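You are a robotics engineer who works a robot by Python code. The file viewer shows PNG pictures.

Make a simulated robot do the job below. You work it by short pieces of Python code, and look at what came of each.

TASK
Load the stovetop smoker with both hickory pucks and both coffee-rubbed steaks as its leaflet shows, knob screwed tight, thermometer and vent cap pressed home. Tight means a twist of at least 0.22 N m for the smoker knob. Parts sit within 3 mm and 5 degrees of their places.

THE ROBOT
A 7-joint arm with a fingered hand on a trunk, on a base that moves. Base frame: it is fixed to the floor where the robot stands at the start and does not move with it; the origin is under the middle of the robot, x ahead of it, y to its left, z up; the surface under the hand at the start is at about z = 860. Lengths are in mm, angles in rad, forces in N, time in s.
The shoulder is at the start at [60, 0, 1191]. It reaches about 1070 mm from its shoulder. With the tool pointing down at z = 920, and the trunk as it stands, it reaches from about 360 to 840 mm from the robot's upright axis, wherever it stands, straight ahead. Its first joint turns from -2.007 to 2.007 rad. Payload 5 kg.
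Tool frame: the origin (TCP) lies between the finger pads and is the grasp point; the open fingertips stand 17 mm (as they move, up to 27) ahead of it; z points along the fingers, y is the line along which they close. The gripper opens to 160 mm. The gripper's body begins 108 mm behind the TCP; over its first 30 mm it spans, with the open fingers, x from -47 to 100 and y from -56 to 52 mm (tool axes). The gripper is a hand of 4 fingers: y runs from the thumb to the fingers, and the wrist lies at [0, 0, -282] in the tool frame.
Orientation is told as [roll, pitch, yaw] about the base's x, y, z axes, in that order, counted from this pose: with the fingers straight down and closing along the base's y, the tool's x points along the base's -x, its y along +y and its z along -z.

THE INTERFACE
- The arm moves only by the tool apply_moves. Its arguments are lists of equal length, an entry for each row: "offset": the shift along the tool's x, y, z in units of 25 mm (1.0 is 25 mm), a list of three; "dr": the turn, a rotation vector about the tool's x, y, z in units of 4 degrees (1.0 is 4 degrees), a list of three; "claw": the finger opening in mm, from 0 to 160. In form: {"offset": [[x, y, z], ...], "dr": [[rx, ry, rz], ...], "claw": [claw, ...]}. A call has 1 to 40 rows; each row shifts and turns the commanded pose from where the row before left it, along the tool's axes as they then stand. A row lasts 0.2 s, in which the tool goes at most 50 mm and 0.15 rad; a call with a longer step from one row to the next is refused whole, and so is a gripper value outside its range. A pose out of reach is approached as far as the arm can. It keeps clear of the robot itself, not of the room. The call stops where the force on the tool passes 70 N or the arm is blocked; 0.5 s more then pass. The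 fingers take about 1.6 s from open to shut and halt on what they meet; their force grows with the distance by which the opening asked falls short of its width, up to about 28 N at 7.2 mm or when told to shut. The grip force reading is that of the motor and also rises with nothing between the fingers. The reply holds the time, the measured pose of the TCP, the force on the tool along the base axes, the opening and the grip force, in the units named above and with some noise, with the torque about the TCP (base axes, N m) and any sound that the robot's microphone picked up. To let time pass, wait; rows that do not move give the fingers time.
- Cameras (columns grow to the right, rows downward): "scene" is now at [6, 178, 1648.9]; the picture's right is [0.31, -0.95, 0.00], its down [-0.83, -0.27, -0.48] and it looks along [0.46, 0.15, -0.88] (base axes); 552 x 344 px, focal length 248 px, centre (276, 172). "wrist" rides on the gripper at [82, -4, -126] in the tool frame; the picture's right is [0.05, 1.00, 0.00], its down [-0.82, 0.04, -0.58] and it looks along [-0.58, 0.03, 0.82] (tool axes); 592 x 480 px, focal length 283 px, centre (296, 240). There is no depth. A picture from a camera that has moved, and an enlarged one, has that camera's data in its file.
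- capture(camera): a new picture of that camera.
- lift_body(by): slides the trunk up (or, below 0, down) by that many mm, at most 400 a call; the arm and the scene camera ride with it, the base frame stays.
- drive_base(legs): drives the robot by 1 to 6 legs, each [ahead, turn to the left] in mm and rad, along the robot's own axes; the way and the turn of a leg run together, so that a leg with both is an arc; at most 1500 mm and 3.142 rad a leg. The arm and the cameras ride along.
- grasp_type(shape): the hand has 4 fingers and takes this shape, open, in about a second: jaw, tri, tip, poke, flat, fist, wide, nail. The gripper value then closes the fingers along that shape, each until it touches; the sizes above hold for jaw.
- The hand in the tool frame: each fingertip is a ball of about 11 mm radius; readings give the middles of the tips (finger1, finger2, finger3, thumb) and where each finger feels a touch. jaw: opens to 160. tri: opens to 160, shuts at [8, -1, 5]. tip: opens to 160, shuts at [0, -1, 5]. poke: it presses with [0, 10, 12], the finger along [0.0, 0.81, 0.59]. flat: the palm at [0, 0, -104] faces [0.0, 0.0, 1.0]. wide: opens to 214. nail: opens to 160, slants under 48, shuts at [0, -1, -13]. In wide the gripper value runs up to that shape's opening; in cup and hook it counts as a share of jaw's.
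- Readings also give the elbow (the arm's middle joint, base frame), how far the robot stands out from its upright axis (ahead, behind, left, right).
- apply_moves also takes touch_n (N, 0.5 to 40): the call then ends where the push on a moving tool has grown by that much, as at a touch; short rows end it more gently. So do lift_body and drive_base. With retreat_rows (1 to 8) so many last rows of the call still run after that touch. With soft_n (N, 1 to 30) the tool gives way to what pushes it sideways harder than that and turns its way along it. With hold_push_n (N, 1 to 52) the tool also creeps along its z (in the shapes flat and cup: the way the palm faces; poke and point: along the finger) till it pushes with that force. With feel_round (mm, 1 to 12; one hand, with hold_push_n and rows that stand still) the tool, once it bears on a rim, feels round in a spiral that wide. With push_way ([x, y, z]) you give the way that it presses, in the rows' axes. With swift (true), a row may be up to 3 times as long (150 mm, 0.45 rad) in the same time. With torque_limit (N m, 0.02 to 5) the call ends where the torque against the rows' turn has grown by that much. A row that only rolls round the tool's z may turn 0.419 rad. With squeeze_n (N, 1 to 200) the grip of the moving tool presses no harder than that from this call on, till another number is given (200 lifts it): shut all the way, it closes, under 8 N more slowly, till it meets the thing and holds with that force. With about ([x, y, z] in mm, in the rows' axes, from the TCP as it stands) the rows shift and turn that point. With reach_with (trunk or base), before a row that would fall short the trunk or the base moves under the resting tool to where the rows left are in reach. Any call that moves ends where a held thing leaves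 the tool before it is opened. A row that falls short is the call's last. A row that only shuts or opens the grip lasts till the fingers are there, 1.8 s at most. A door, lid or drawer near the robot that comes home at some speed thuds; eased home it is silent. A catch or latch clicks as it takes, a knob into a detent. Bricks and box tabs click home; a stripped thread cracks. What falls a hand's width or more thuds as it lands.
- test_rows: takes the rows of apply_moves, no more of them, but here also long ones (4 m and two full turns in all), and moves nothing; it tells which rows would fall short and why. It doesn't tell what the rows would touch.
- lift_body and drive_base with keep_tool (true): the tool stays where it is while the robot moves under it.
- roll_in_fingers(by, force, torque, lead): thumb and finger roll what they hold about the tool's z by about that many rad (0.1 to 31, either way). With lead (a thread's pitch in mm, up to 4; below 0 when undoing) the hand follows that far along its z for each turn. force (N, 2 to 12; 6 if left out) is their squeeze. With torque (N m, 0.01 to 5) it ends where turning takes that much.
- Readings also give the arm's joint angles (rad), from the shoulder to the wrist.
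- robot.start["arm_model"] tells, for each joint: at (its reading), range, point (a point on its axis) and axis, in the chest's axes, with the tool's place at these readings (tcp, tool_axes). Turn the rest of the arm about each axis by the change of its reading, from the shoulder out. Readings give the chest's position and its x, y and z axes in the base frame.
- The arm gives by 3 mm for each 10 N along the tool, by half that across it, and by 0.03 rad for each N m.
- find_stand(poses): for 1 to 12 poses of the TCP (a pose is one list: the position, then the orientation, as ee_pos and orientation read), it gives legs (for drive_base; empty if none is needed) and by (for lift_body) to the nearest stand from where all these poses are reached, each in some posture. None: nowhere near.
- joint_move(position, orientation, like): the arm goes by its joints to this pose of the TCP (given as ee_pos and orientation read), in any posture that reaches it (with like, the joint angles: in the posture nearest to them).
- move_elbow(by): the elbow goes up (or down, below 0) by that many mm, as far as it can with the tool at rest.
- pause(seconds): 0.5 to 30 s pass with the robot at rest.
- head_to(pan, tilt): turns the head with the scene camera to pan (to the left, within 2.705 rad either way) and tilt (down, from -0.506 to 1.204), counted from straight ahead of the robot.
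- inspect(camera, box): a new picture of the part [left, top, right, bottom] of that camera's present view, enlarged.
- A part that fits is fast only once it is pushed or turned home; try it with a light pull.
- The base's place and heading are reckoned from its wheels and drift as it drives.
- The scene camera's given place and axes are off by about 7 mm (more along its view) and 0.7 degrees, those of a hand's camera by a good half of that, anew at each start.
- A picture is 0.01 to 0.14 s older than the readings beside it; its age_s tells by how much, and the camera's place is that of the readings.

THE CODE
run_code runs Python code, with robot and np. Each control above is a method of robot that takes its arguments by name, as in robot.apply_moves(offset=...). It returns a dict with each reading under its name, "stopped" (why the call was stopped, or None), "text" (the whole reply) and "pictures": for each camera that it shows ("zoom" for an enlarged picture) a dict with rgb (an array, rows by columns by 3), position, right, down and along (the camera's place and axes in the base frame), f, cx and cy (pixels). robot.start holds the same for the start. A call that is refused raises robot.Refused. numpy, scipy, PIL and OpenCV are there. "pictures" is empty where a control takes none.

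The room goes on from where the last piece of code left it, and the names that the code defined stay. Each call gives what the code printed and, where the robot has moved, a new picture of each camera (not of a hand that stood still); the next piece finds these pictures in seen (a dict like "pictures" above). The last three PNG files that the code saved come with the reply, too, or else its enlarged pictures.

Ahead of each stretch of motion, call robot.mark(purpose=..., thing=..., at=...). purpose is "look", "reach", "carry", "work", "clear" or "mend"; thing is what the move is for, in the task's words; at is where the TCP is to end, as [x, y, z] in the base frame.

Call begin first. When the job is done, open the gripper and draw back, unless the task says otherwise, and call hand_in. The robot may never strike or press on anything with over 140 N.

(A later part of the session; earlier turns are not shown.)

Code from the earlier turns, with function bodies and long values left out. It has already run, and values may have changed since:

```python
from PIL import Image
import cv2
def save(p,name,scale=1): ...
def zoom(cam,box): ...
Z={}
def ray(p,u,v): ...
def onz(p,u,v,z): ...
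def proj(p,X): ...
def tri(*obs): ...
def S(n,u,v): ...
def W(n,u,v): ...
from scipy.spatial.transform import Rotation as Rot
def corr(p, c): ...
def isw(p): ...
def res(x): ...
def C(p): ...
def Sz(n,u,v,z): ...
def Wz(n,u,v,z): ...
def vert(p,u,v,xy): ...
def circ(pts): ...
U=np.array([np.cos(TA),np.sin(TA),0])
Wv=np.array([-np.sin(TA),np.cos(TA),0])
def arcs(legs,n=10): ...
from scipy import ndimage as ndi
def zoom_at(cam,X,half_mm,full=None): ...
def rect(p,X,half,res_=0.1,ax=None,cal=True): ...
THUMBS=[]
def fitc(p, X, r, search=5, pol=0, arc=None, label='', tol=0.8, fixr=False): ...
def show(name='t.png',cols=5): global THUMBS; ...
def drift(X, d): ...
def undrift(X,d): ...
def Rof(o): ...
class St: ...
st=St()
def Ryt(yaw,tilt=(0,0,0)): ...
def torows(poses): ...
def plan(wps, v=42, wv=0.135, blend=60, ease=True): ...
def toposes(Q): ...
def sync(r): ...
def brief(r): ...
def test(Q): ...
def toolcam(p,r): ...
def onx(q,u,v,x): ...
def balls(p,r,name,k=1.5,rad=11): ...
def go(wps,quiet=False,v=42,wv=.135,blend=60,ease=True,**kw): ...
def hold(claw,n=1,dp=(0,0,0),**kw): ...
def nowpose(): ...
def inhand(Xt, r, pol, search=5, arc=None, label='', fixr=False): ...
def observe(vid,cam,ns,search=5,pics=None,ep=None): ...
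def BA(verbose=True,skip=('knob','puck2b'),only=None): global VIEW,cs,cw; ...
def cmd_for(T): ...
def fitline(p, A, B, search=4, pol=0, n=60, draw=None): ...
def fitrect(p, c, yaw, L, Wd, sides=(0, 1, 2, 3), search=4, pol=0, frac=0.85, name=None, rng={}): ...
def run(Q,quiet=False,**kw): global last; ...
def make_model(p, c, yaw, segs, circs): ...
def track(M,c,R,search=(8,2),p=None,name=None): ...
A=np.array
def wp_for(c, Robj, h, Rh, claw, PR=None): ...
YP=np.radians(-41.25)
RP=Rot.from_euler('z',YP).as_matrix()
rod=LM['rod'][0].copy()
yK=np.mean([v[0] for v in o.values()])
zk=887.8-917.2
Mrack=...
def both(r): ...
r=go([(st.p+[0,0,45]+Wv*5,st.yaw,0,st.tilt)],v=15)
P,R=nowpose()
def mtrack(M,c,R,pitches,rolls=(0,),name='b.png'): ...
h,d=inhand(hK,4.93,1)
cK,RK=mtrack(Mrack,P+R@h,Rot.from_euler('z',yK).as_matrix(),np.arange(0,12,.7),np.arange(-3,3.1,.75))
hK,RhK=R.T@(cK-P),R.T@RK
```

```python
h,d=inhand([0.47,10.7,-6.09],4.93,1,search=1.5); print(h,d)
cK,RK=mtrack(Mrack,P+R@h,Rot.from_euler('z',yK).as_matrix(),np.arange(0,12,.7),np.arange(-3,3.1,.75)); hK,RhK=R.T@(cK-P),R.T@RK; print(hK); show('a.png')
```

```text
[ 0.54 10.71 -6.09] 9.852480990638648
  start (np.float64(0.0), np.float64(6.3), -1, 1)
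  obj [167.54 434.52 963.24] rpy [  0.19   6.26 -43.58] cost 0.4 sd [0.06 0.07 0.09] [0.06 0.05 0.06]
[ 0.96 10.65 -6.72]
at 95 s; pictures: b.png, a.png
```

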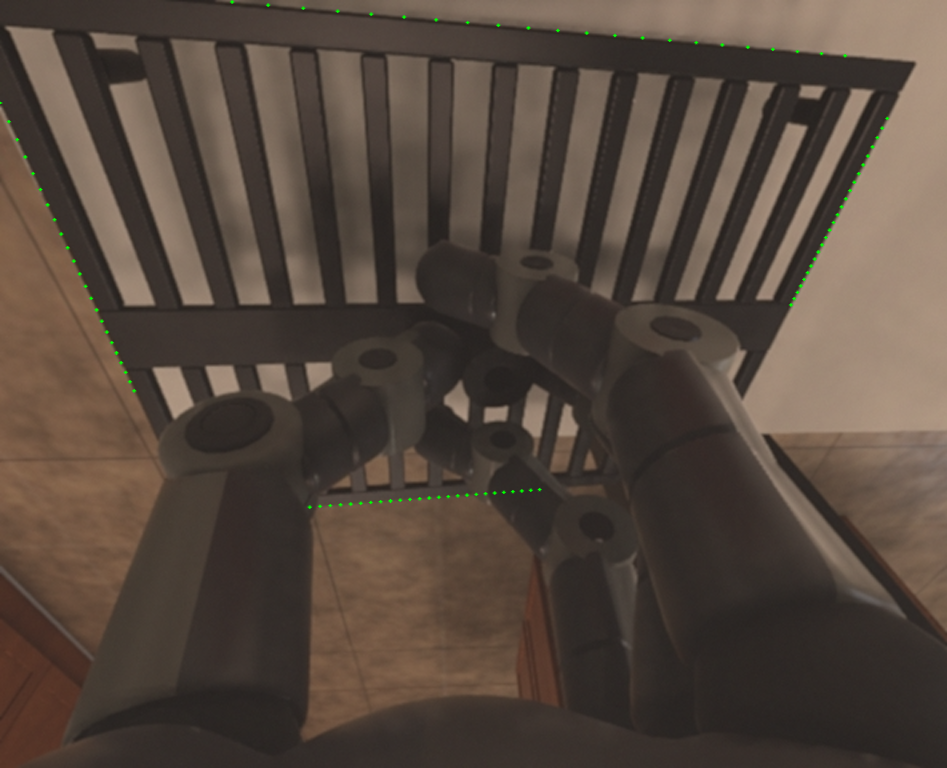

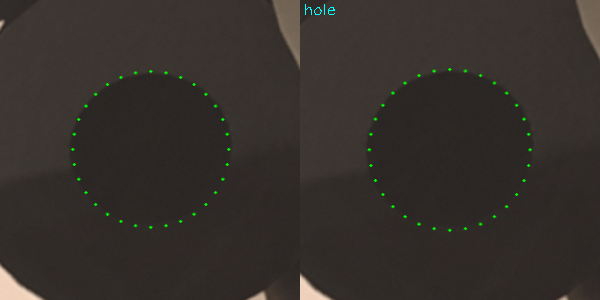

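```python
PR=(P,R)
w1=wp_for(U*-150+Wv*470+[0,0,1050],RP,hK,RhK,0,PR); w2=wp_for(U*170+Wv*540+[0,0,1068],RP,hK,RhK,0,PR)
w3=wp_for([rod[0],rod[1],1068],RP,hK,RhK,0,PR); w4=wp_for([rod[0],rod[1],1037],RP,hK,RhK,0,PR); print(w4)
Q=plan([w1,w2,w3,w4],v=30,blend=60); r=test(plan([w1,w2,w3,(w4[0]-[0,0,95],)+w4[1:]],v=30,blend=60))
if r['text'].startswith('every'):
    r=run(Q)
    P,R=nowpose(); h,d=inhand(hK,4.93,1,search=2.5); print(h,d)
    cK,RK=mtrack(Mrack,P+R@h,RP,np.arange(-3,3.1,.6),np.arange(-3,3.1,.75)); hK,RhK=R.T@(cK-P),R.T@RK; print(hK,'bottom hole',cK+RK@[0,0,-33.4],rod); show('a.png')
```

```text
(array([ 695.71,    6.43, 1027.87]), np.float64(-2.281460159246806), 0, array([-0.16, -0.  , -0.  ]))
31 every row is in reach
fingertips at the last pose, as now bent (base frame): [[710.0, 33.0, 928.0], [717.0, -13.0, 925.0], [669.0, -11.0, 929.0], [686.0, 14.0, 925.0]]
time: 101.7
ee_pos: [694.5, 3.5, 1026.2]
orientation: [0.155, -0.005, -2.281]
ft_force: [-0.2, -0.2, -7.5]
torque: [0.07, 0.04, 0.01]
grip_width: 0.2
finger_force: 28.1
fingertips: [[29.9, -6.8, 0.8], [0.0, 26.6, 7.6], [-30.3, -10.4, 0.1], [-0.6, -14.8, 5.7]]
touch: [-, [-0.5, 18.7, 7.5], -, [1.0, -5.9, 5.5]]
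joint angles: [0.382, 0.211, -0.487, 2.194, -0.201, 0.749, 0.515]
joints allow a turn about the tool's z of: [4.712, -3.665]
meas-cmd [-1.21 -2.93 -1.67] [-0.02  0.03  0.03] stopped None
[-0.34 12.74 -6.38] 10.652307700054143
  start (np.float64(1.5), np.float64(-3.0), -1, -2)
  obj [ 703.65   -5.62 1031.06] rpy [  1.73  -2.99 -42.34] cost 20.8 sd [0.06 0.1  0.12] [0.09 0.06 0.08]
[-1.32 12.83 -5.86] bottom hole [705.61  -6.05 997.72] [703.99   0.26 994.29]
at 102 s; pictures: scene, wrist, b.png, a.png
```

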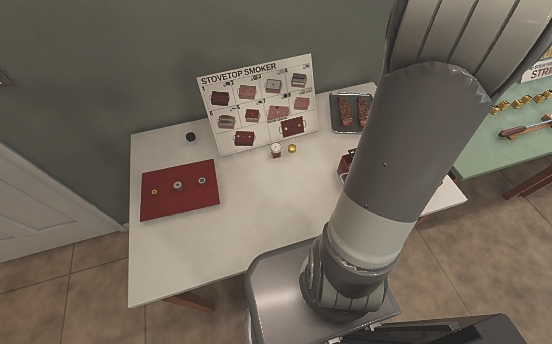

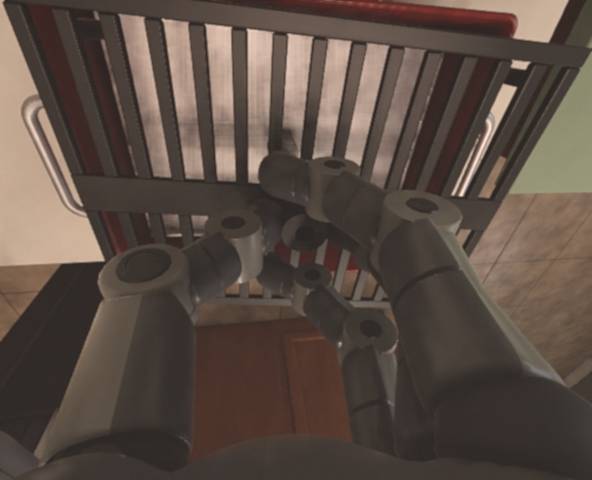

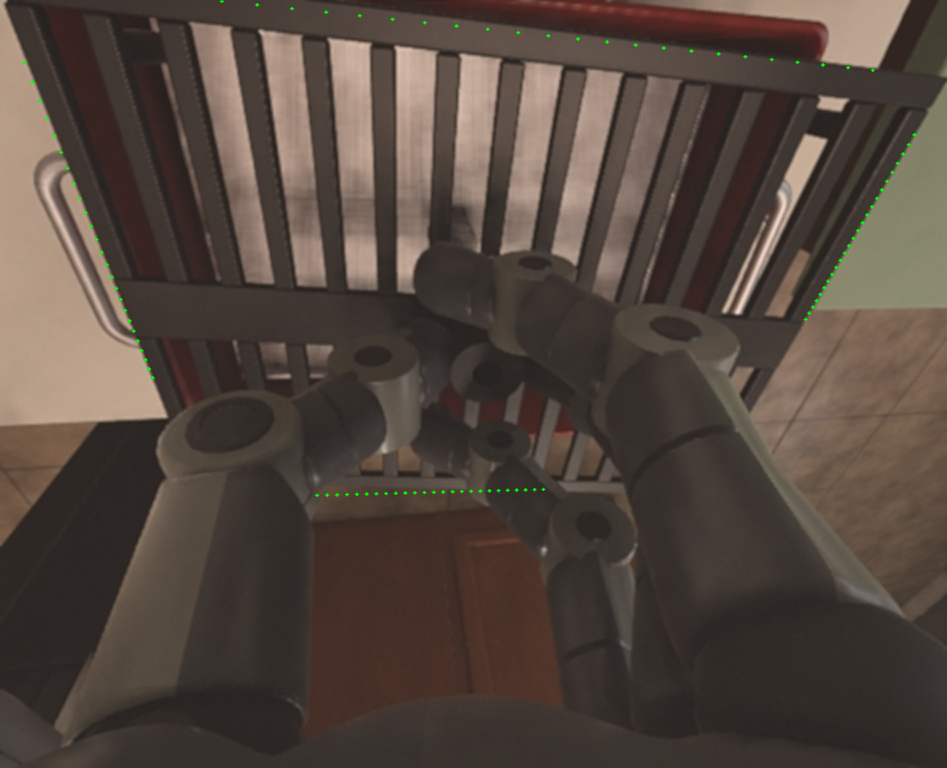

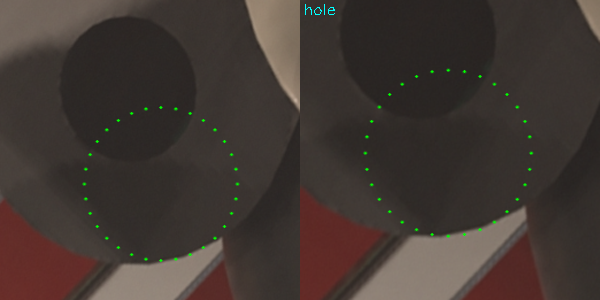

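```python
X=P+R@np.array([0.96,10.65,-6.72])+[-1.5,4.2,0]; h,d=inhand(R.T@(X-P),4.93,1,search=1); print(h,d)
Mrack['segs'][3]=(Mrack['segs'][3][0]+[-25,0,0],Mrack['segs'][3][1]+[50,0,0],0)
cK,RK=mtrack(Mrack,P+R@h,RP,np.arange(-6,2.1,.6),np.arange(-3,3.1,.75)); hK,RhK=R.T@(cK-P),R.T@RK; print(hK,'bottom hole',cK+RK@[0,0,-33.4],rod); show('a.png')
pz=zoom('wrist',[300,0,592,100])
o=fitrect(pz,[rod[0],rod[1],956],YP,269,200,sides=(2,),search=2.5,pol=1,rng={2:(.06,.33)})
```

```text
[ 3.25  6.69 -7.35] 9.786431026181885
  start (np.float64(-0.75), np.float64(-6.0), -1, -2)
  obj [ 701.24    0.58 1029.6 ] rpy [ -0.25  -5.81 -43.35] cost 15.5 sd [0.07 0.1  0.13] [0.1  0.07 0.1 ]
[ 1.8   6.81 -5.33] bottom hole [703.6   -1.85 996.37] [703.99   0.26 994.29]
  side 2 yaw -41.24 dist 98.82
at 102 s; pictures: b.png, a.png
```

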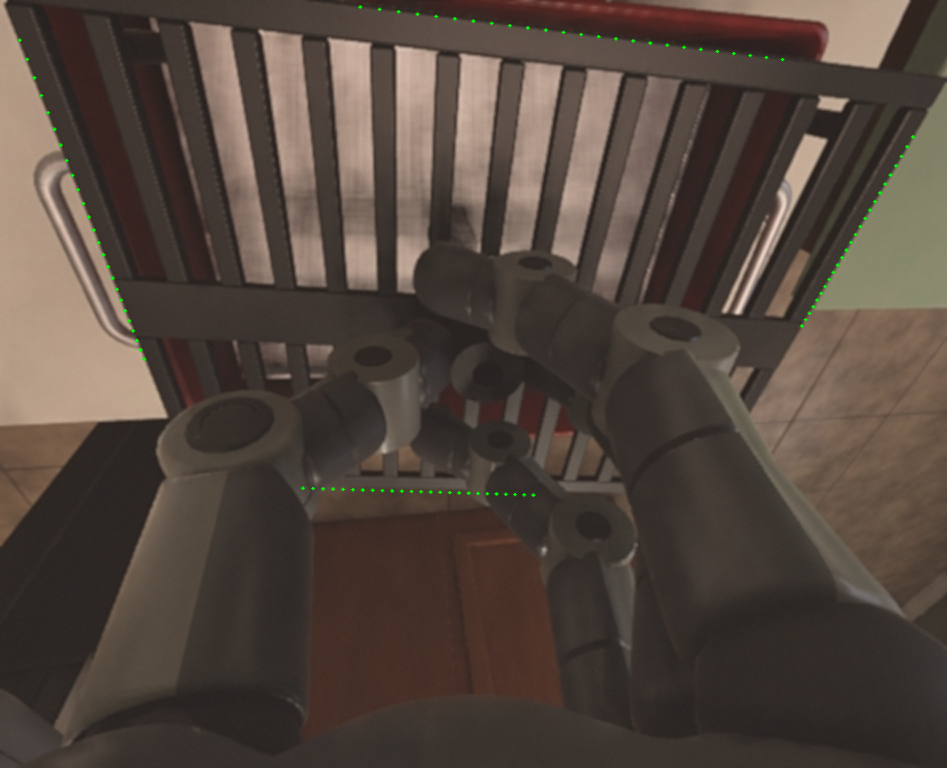

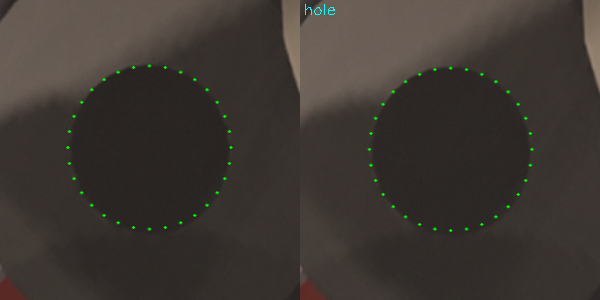

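```python
Mrack['segs'][2]=Mrack['segs'][2][:2]+(0,)
cK,RK=track(Mrack,cK,RK,search=(2,1.2)); hK,RhK=R.T@(cK-P),R.T@RK; print(hK,cK+RK@[0,0,-33.4]); THUMBS.clear()
tg=rod-0.5*Wv
w=wp_for([tg[0],tg[1],1033],RP,hK,RhK,0,(P,R)); print(w,st.p)
Q=plan([w],v=3,wv=.025); Q=np.vstack([Q,Q[-1]]); r=run(Q)
P,R=nowpose(); h,d=inhand(hK,4.93,1,search=2); print(h,d)
cK,RK=mtrack(Mrack,P+R@h,RP,np.arange(-4,4.1,.6),np.arange(-3,3.1,.75)); hK,RhK=R.T@(cK-P),R.T@RK; print(hK,'bottom hole',cK+RK@[0,0,-33.4],rod); show('a.png')
```

```text
obj [ 701.11    0.23 1029.12] rpy [  0.7   -5.67 -43.33] cost 12.0 sd [0.07 0.1  0.12] [0.08 0.06 0.11]
[ 1.45  6.85 -4.84] [703.78  -1.73 995.88]
(array([ 697.71,    6.19, 1032.38]), np.float64(-2.24499648823247), 0, array([-0.06, -0.01, -0.  ])) [ 695.71    6.43 1027.87]
time: 103.6
ee_pos: [698.0, 5.1, 1029.6]
orientation: [0.054, -0.01, -2.247]
ft_force: [1.2, -0.4, -7.5]
torque: [0.07, 0.1, -0.03]
grip_width: 0.1
finger_force: 28.3
fingertips: [[29.9, -6.8, 0.8], [0.0, 26.6, 7.6], [-30.3, -10.4, 0.1], [-0.6, -14.8, 5.7]]
touch: [-, [0.6, 18.0, 6.9], -, [1.3, -6.0, 5.4]]
joint angles: [0.459, 0.251, -0.457, 2.115, -0.133, 0.888, 0.319]
joints allow a turn about the tool's z of: [4.712, -3.491]
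meas-cmd [ 0.29 -1.09 -2.78] [ 0.16  0.01 -0.12] stopped None
[ 1.65  7.11 -4.83] 9.932705044967447
  start (np.float64(-0.75), np.float64(0.20000000000000107), 0, 0)
  obj [ 704.47    2.88 1033.59] rpy [ -0.37   0.26 -41.42] cost 10.3 sd [0.07 0.09 0.12] [0.08 0.06 0.1 ]
[ 1.35  7.12 -4.45] bottom hole [ 704.21    2.82 1000.2 ] [703.99   0.26 994.29]
at 104 s; pictures: scene, wrist, b.png, a.png
```

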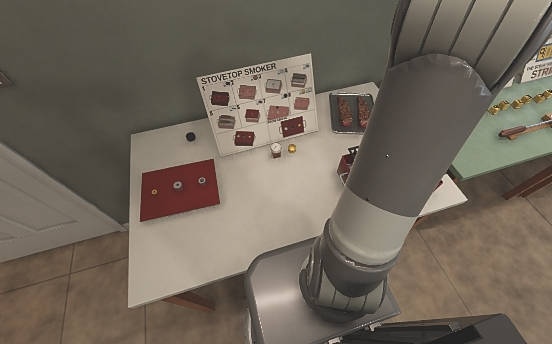

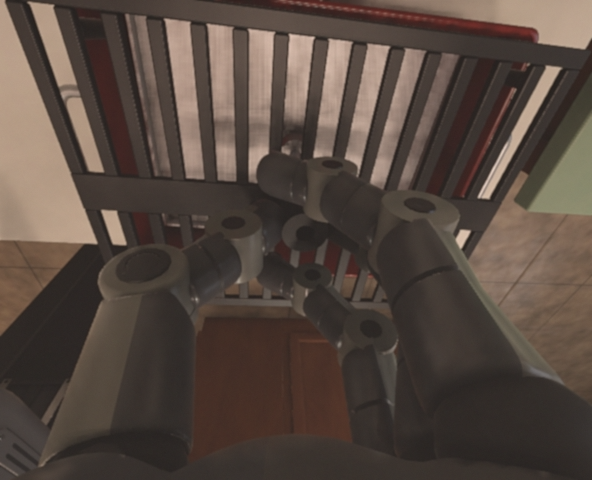

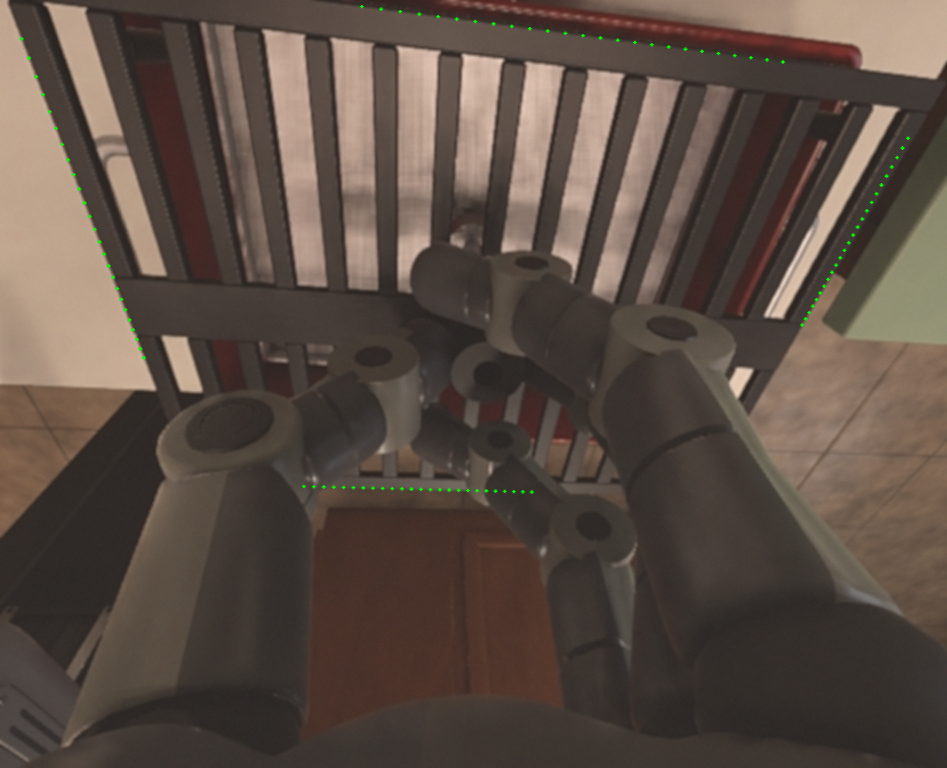

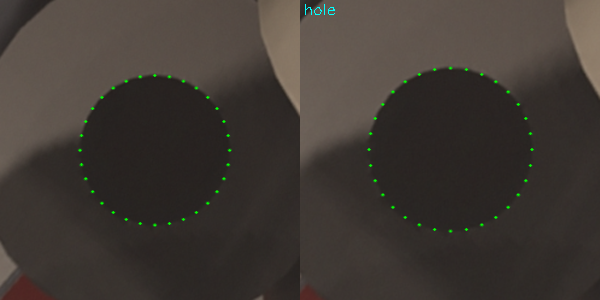

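```python
pz=zoom('wrist',[300,0,592,100]); print(P)
o=fitrect(pz,[rod[0],rod[1],956],YP,269,200,sides=(2,),search=2.5,pol=1,rng={2:(.06,.33)})
def overlay(p,curves,name,k=1.6,gamma=.7):
    q=C(p); im=cv2.resize((255*(p['rgb']/255.)**gamma).astype(np.uint8),None,fx=k,fy=k,interpolation=cv2.INTER_CUBIC)
    for cv_ in curves:
        for u,v in proj(q,np.array(cv_))*k-.5:
            if abs(u)<5e3 and abs(v)<5e3: cv2.circle(im,(int(u*16),int(v*16)),18,(0,255,0),-1,cv2.LINE_AA,4)
    if name: Image.fromarray(im).save(name)
    return im
def ring(c,r_,n=40): t=np.linspace(0,6.283,n,endpoint=False); return np.array(c)+r_*np.c_[np.cos(t),np.sin(t),0*t]
def seg(a,b,n=30): return np.linspace(a,b,n)
p=zoom('wrist',[250,110,340,180]); rz=lambda z:np.array([rod[0],rod[1],z])
overlay(p,[seg(rz(910)+4*U,rz(990)+4*U),seg(rz(910)-4*U,rz(990)-4*U),ring(rz(910),12.7)],'a.png')
crn=rod+U*134.5+Wv*99.5; crn[2]=956
overlay(zoom('wrist',[495,5,575,70]),[seg(crn,crn-U*40),seg(crn,crn-Wv*40)],'b.png')
crn=rod+U*134.5+Wv*99.5; crn[2]=956
overlay(Z['w8_pan'],[seg(crn,crn-U*40,12),seg(crn,crn-Wv*40,12)],'c.png')
```

```text
[ 698.24    6.1  1028.77]
  side 2 yaw -41.2 dist 100.92
at 104 s; pictures: a.png, b.png, c.png
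```

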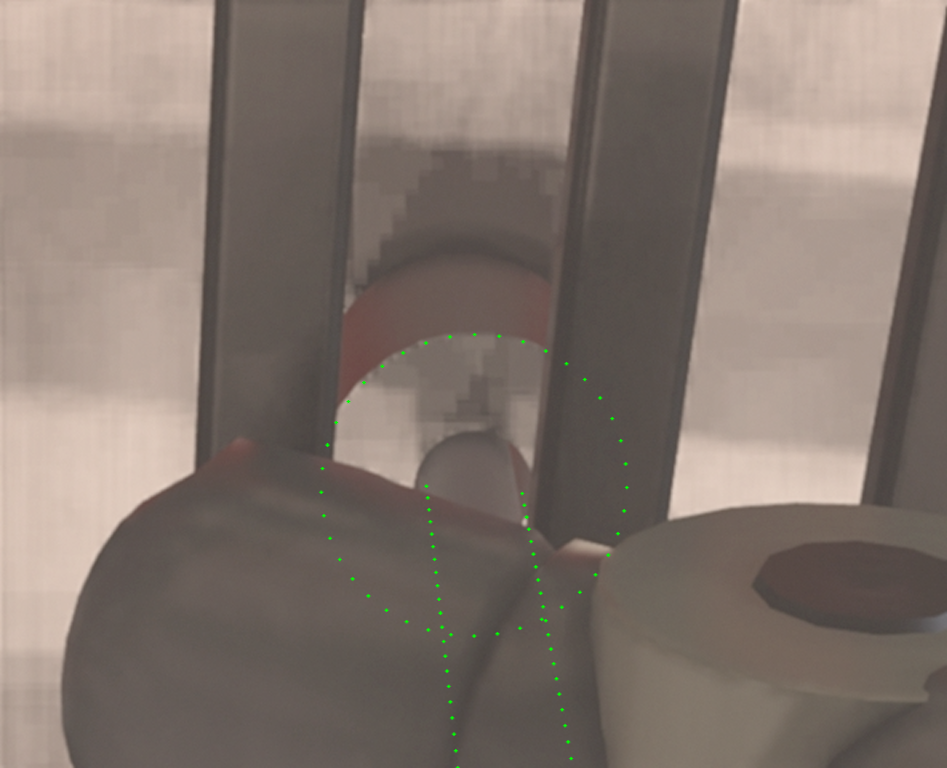

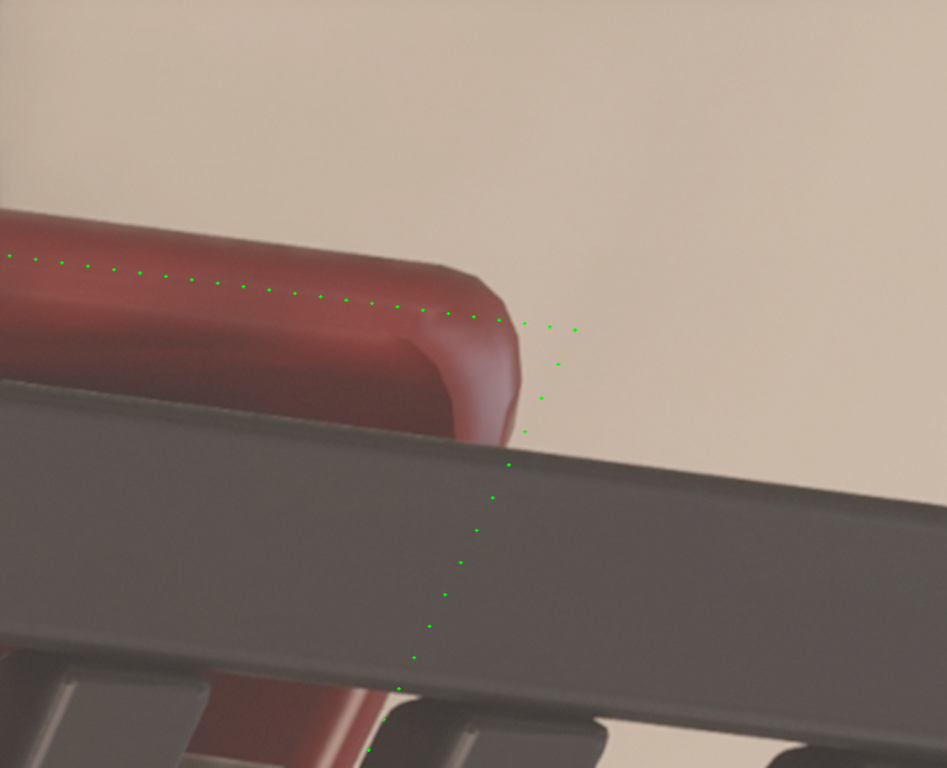

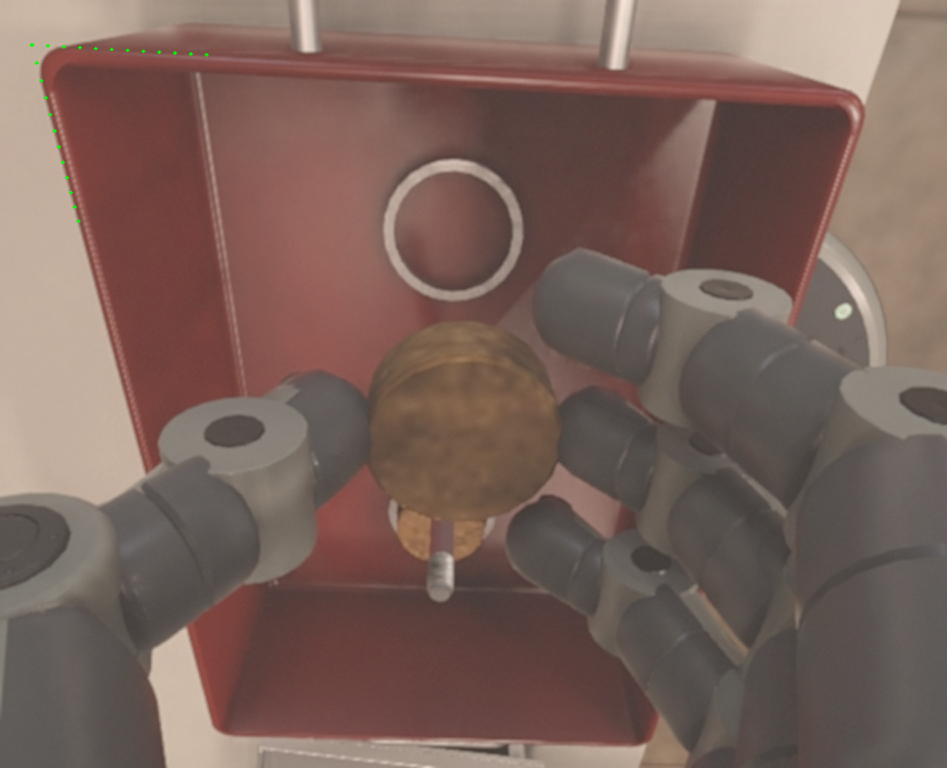

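```python
b=st.p+[.2,-1.7,0]
Q=np.array([np.r_[b-[0,0,dz],st.yaw,0,st.tilt] for dz in (0,1,3,5,7,9,12,15,19,23,27)])
r=run(Q,touch_n=4)
P,R=nowpose(); h,d=inhand(hK,4.93,1,search=2); print(h,d)
cK,RK=mtrack(Mrack,P+R@h,RP,np.arange(-4,4.1,.6),np.arange(-3,3.1,.75)); THUMBS.clear()
```

```text
time: 106.5
ee_pos: [697.4, 1.7, 1003.0]
orientation: [0.054, -0.01, -2.247]
ft_force: [0.0, -0.2, -7.6]
torque: [0.01, 0.09, 0.01]
grip_width: 0.1
finger_force: 28.9
fingertips: [[29.9, -6.8, 0.8], [0.0, 26.6, 7.6], [-30.3, -10.4, 0.1], [-0.6, -14.8, 5.7]]
touch: [-, [-0.4, 18.2, 6.5], -, [2.2, -6.3, 5.2]]
joint angles: [0.478, 0.297, -0.445, 2.14, -0.077, 0.812, 0.309]
joints allow a turn about the tool's z of: [4.712, -4.014]
meas-cmd [-0.51 -2.79 -2.38] [ 0.16  0.01 -0.12] stopped None
[ 1.5   7.09 -4.45] 9.961632289102402
  start (np.float64(0.0), np.float64(0.20000000000000107), -1, 0)
  obj [ 701.78   -1.22 1007.32] rpy [ -0.44  -0.02 -41.93] cost 10.3 sd [0.07 0.1  0.12] [0.08 0.06 0.1 ]
at 107 s; pictures: scene, wrist, b.png
```

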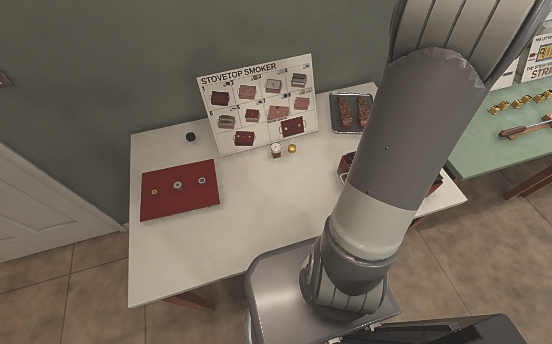

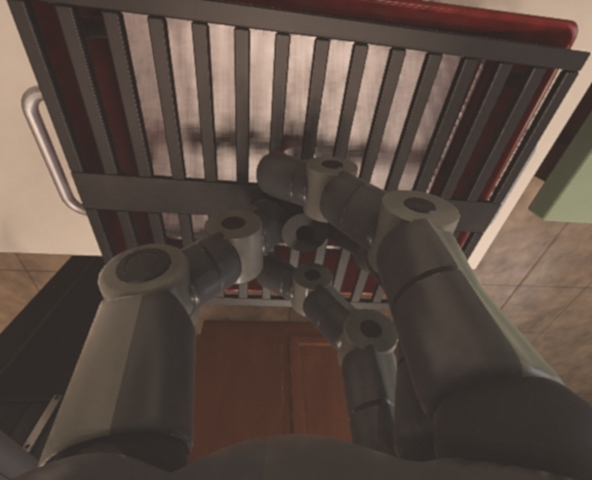

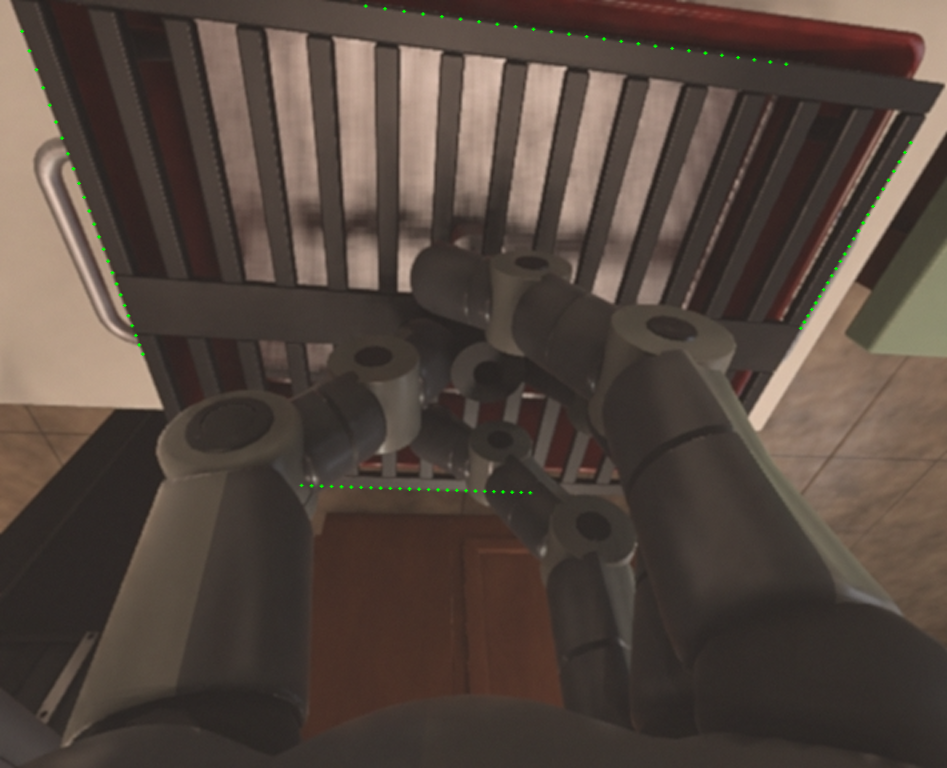

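```python
b=st.p+[.3,.5,0]
Q=np.array([np.r_[b-[0,0,dz],st.yaw+.008,0,st.tilt] for dz in list(np.arange(5,51,5))+[54,57,59,61,63,65,67,69]])
r=run(Q,touch_n=7)
P,R=nowpose(); print(P,P+R@hK)
```

```text
time: 110.5
ee_pos: [697.6, 3.8, 942.2]
orientation: [0.055, -0.008, -2.237]
ft_force: [-1.5, -1.0, -6.4]
torque: [0.01, 0.04, 0.03]
grip_width: 0.7
finger_force: 28.0
fingertips: [[29.9, -6.8, 0.8], [0.0, 26.6, 7.6], [-30.3, -10.4, 0.1], [-0.5, -15.0, 4.2]]
touch: [-, [-0.4, 18.3, 6.8], -, [2.4, -4.7, 4.7]]
joint angles: [0.529, 0.424, -0.389, 2.166, 0.058, 0.642, 0.278]
joints allow a turn about the tool's z of: [4.538, -4.189]
stopped in row 17: the force on the tool changed by as much as was asked; the commanded pose now lies on the row's line, as far along as the tool got
meas-cmd [-0.61 -1.19 -0.02] [ 0.21 -0.1  -0.  ] stopped stopped in row 17: the force on the tool changed by as much as was asked; the commanded pose now lies on the row's line, as far along as the tool got
[697.22   5.67 940.33] [703.49   2.51 945.13]
at 111 s; pictures: scene, wrist
```

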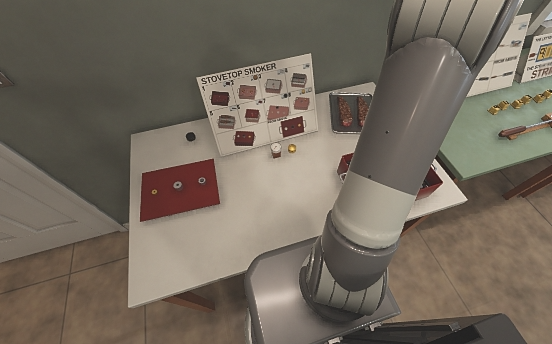

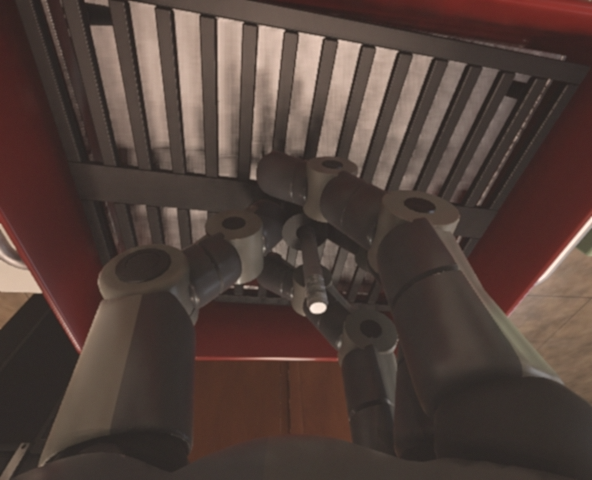

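```python
Mr2=dict(segs=[(Mrack['segs'][0][0],Mrack['segs'][0][1],0),(Mrack['segs'][1][0],Mrack['segs'][1][1],0),(A([-70,-89.5,zk]),A([-20,-89.5,zk]),0),(A([90,89.8,zk]),A([-50,89.9,zk]),0)],circs=[(np.zeros(3),12,0)])
cK,RK=mtrack(Mr2,P+R@hK,RP@Rot.from_euler('z',-2,degrees=True).as_matrix(),np.arange(-2,2.1,.6),np.arange(-2,2.1,.75))
X=rod.copy(); print(fitc(zoom_at('wrist',X,11),X,2.97,5,-1,label='rod')[:2]); show('a.png')
p=robot.capture(camera='wrist')['pictures']['wrist']
o=fitrect(p,[rod[0],rod[1],956.5],YP,262,193,sides=(0,),search=4,pol=0,rng={0:(.25,.6)})
save((255*(p['rgb']/255.)**.6).astype(np.uint8),'c.png',2.2)
```

```text
start (np.float64(0.25), np.float64(-0.19999999999999973), 0, 0)
  obj [703.9    3.04 945.46] rpy [ -0.12   0.02 -43.67] cost 14.8 sd [0.08 0.12 0.15] [0.09 0.08 0.11]
(array([704.36,   1.99, 994.29]), np.float64(5.9730409616116535))
  side 0 yaw -40.36 dist 93.56
at 111 s; pictures: b.png, a.png, c.png
```

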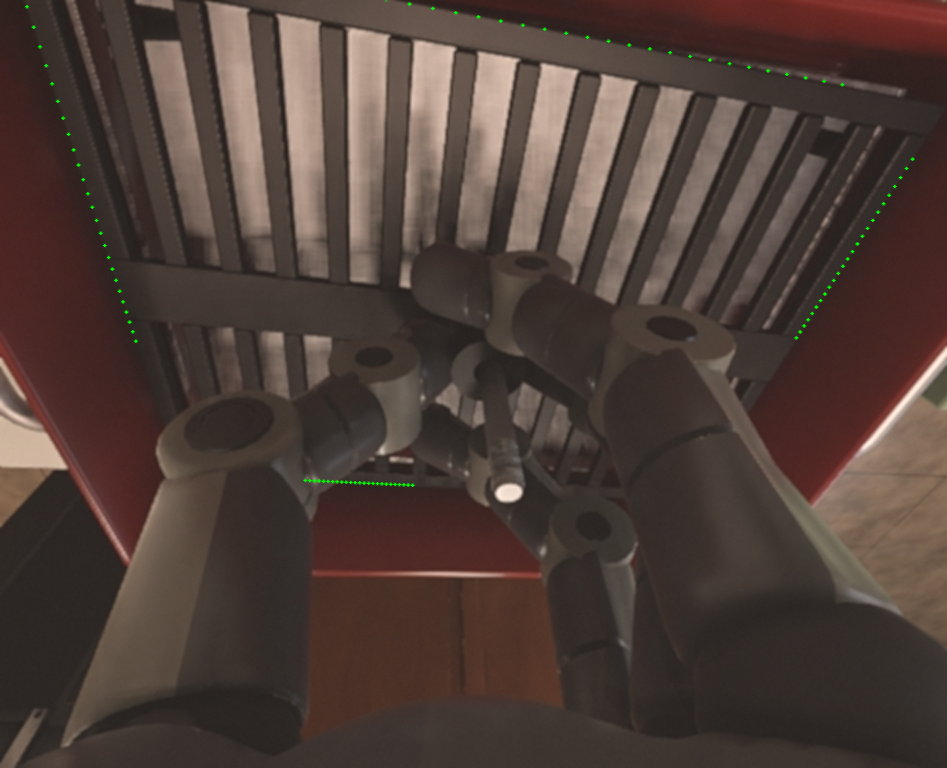

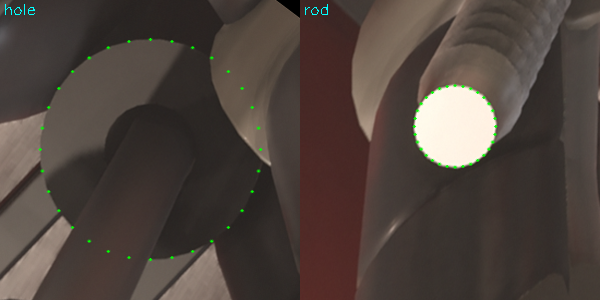

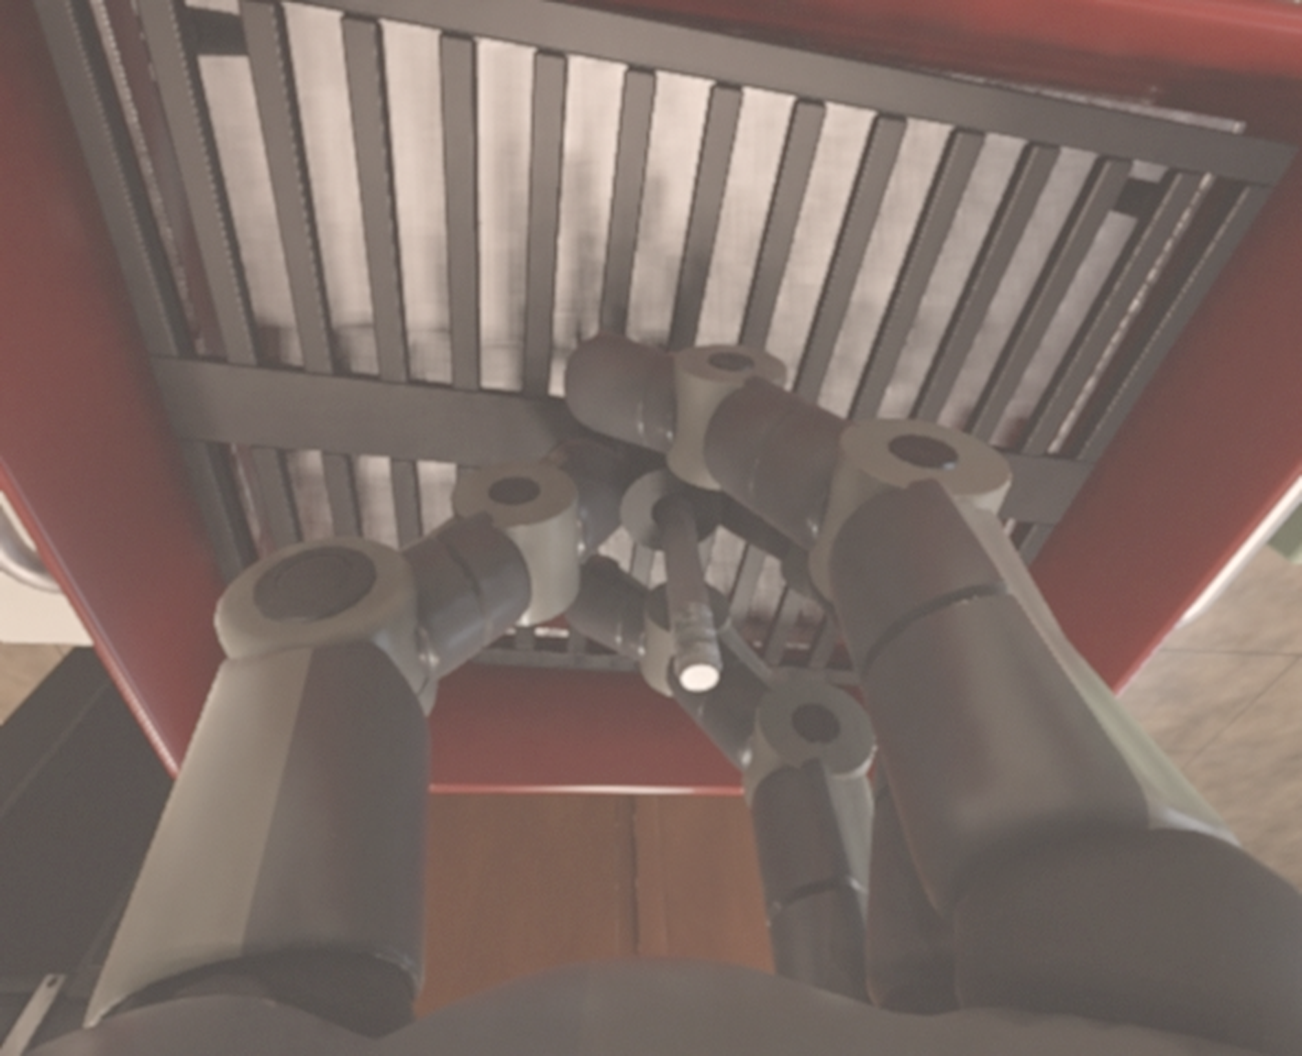

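```python
def turned(a,dz=0,c=None):
    cc=cK if c is None else c; d=(P-cc); Rz=Rot.from_euler('z',a).as_matrix(); return st.p+(Rz@d-d)+[0,0,dz]
Q=np.array([np.r_[turned(a,dz),st.yaw+a,0,st.tilt] for a,dz in [(.015,0),(.03,0),(.04,0),(.04,-1.5),(.04,-3),(.04,-3)]])
r=run(Q)
robot.mark(purpose='clear',thing='rack',at=[700,4,1040])
r=hold(46,1,quiet=True); print(r['grip_width'],r['ft_force'])
P,R=nowpose(); Mr3=dict(segs=[(A([-124.3,70,zk]),A([-124.3,0,zk]),0),(A([124.7,25,zk]),A([124.7,75,zk]),0),Mr2['segs'][2],Mr2['segs'][3]],circs=Mr2['circs'])
cK,RK=mtrack(Mr3,[cK[0],cK[1],945],RP,np.arange(-1.2,1.3,.6),np.arange(-1.5,1.6,.75))
X=rod.copy(); print(fitc(zoom_at('wrist',X,11),X,2.97,5,-1,label='rod')[:2]); show('a.png')
```

```text
time: 111.9
ee_pos: [697.7, 4.8, 942.5]
orientation: [0.051, -0.011, -2.198]
ft_force: [-0.8, -1.6, 3.0]
torque: [0.0, -0.02, 0.01]
grip_width: 0.7
finger_force: 28.4
fingertips: [[29.9, -6.8, 0.8], [-0.2, 26.1, 7.3], [-30.3, -10.4, 0.1], [-0.5, -15.0, 4.2]]
touch: [-, [-1.3, 18.9, 6.7], -, [2.1, -4.8, 4.8]]
joint angles: [0.541, 0.424, -0.377, 2.168, 0.056, 0.635, 0.243]
joints allow a turn about the tool's z of: [4.538, -4.189]
meas-cmd [-0.41  0.08  3.28] [ 0.21  0.19 -0.06] stopped None
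45.8 [-0.1, 0.0, -0.2]
  start (np.float64(-0.75), np.float64(0.5999999999999999), -1, -2)
  obj [702.07  -0.24 944.08] rpy [  0.12   1.24 -43.1 ] cost 40.3 sd [0.09 0.16 0.2 ] [0.17 0.12 0.25]
(array([702.75,  -0.98, 994.29]), np.float64(6.114769902937549))
at 115 s; pictures: scene, wrist, b.png, a.png
```

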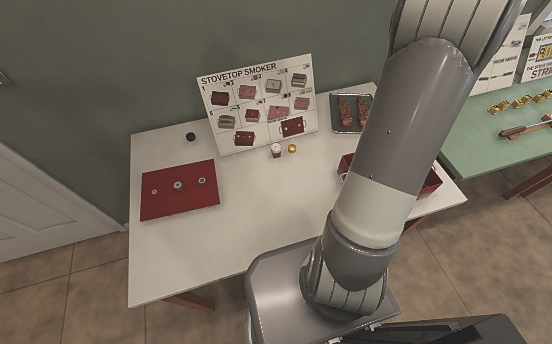

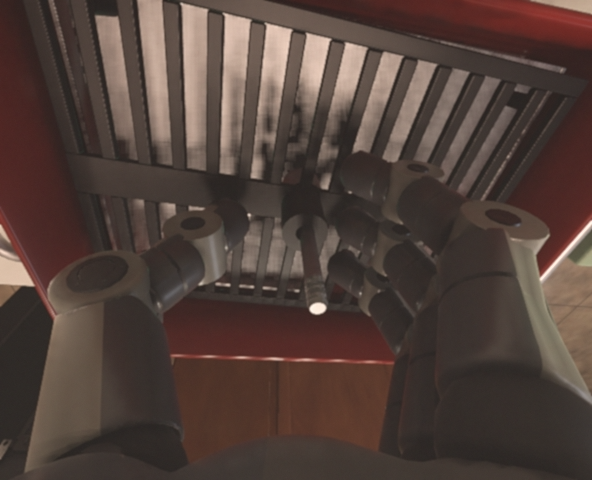

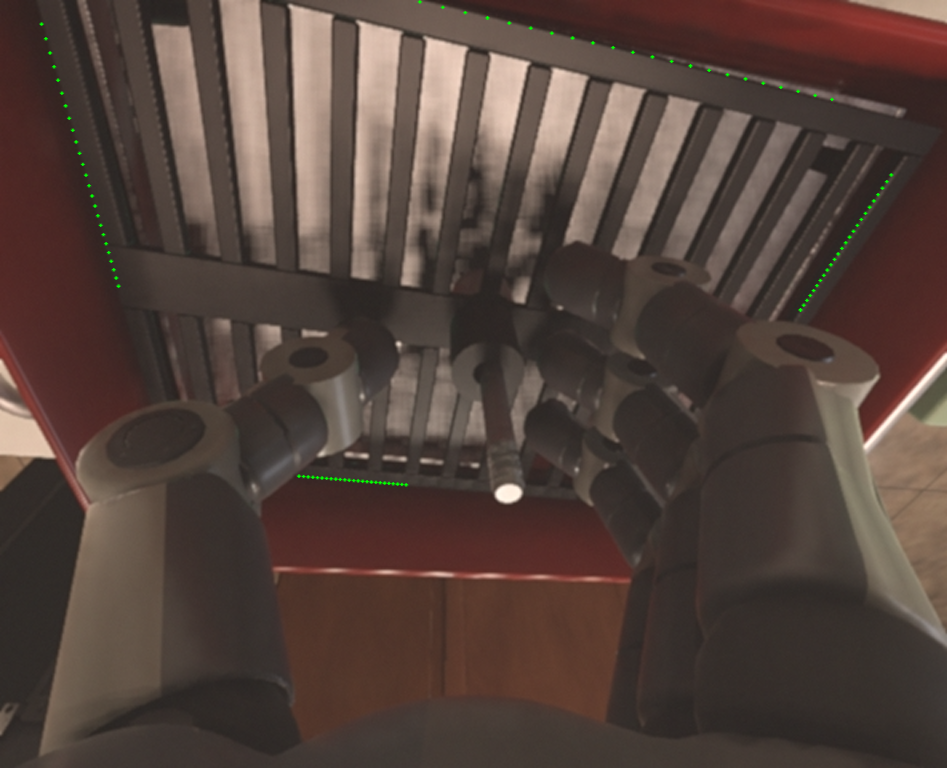

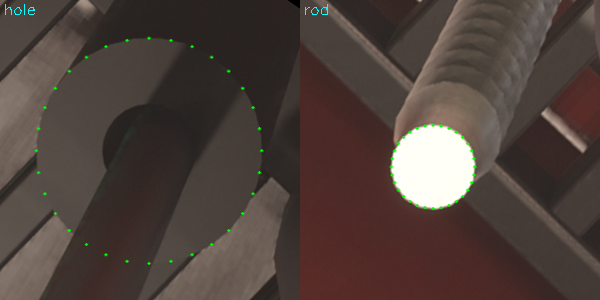

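```python
pL=zoom('scene',[190,50,325,160]); save(pL,'c.png',2.4)
# leaflet plane: bottom edge on the table, leaning back; fit a rectangle to its corners
def stack(cam,box,n=4):
    ps=[zoom(cam,box) for i in range(n)]; p=dict(ps[0]); p['rgb']=np.mean([q['rgb'] for q in ps],0).round().astype(np.uint8); return p
P5=stack('scene',[207,104,247,129]); P6=stack('scene',[234,99,274,124]); print(P5['f'])
save(P5,'a.png',2.6); save(P6,'b.png',2.6)
```

```text
3419.3
at 115 s; pictures: c.png, a.png, b.png
```

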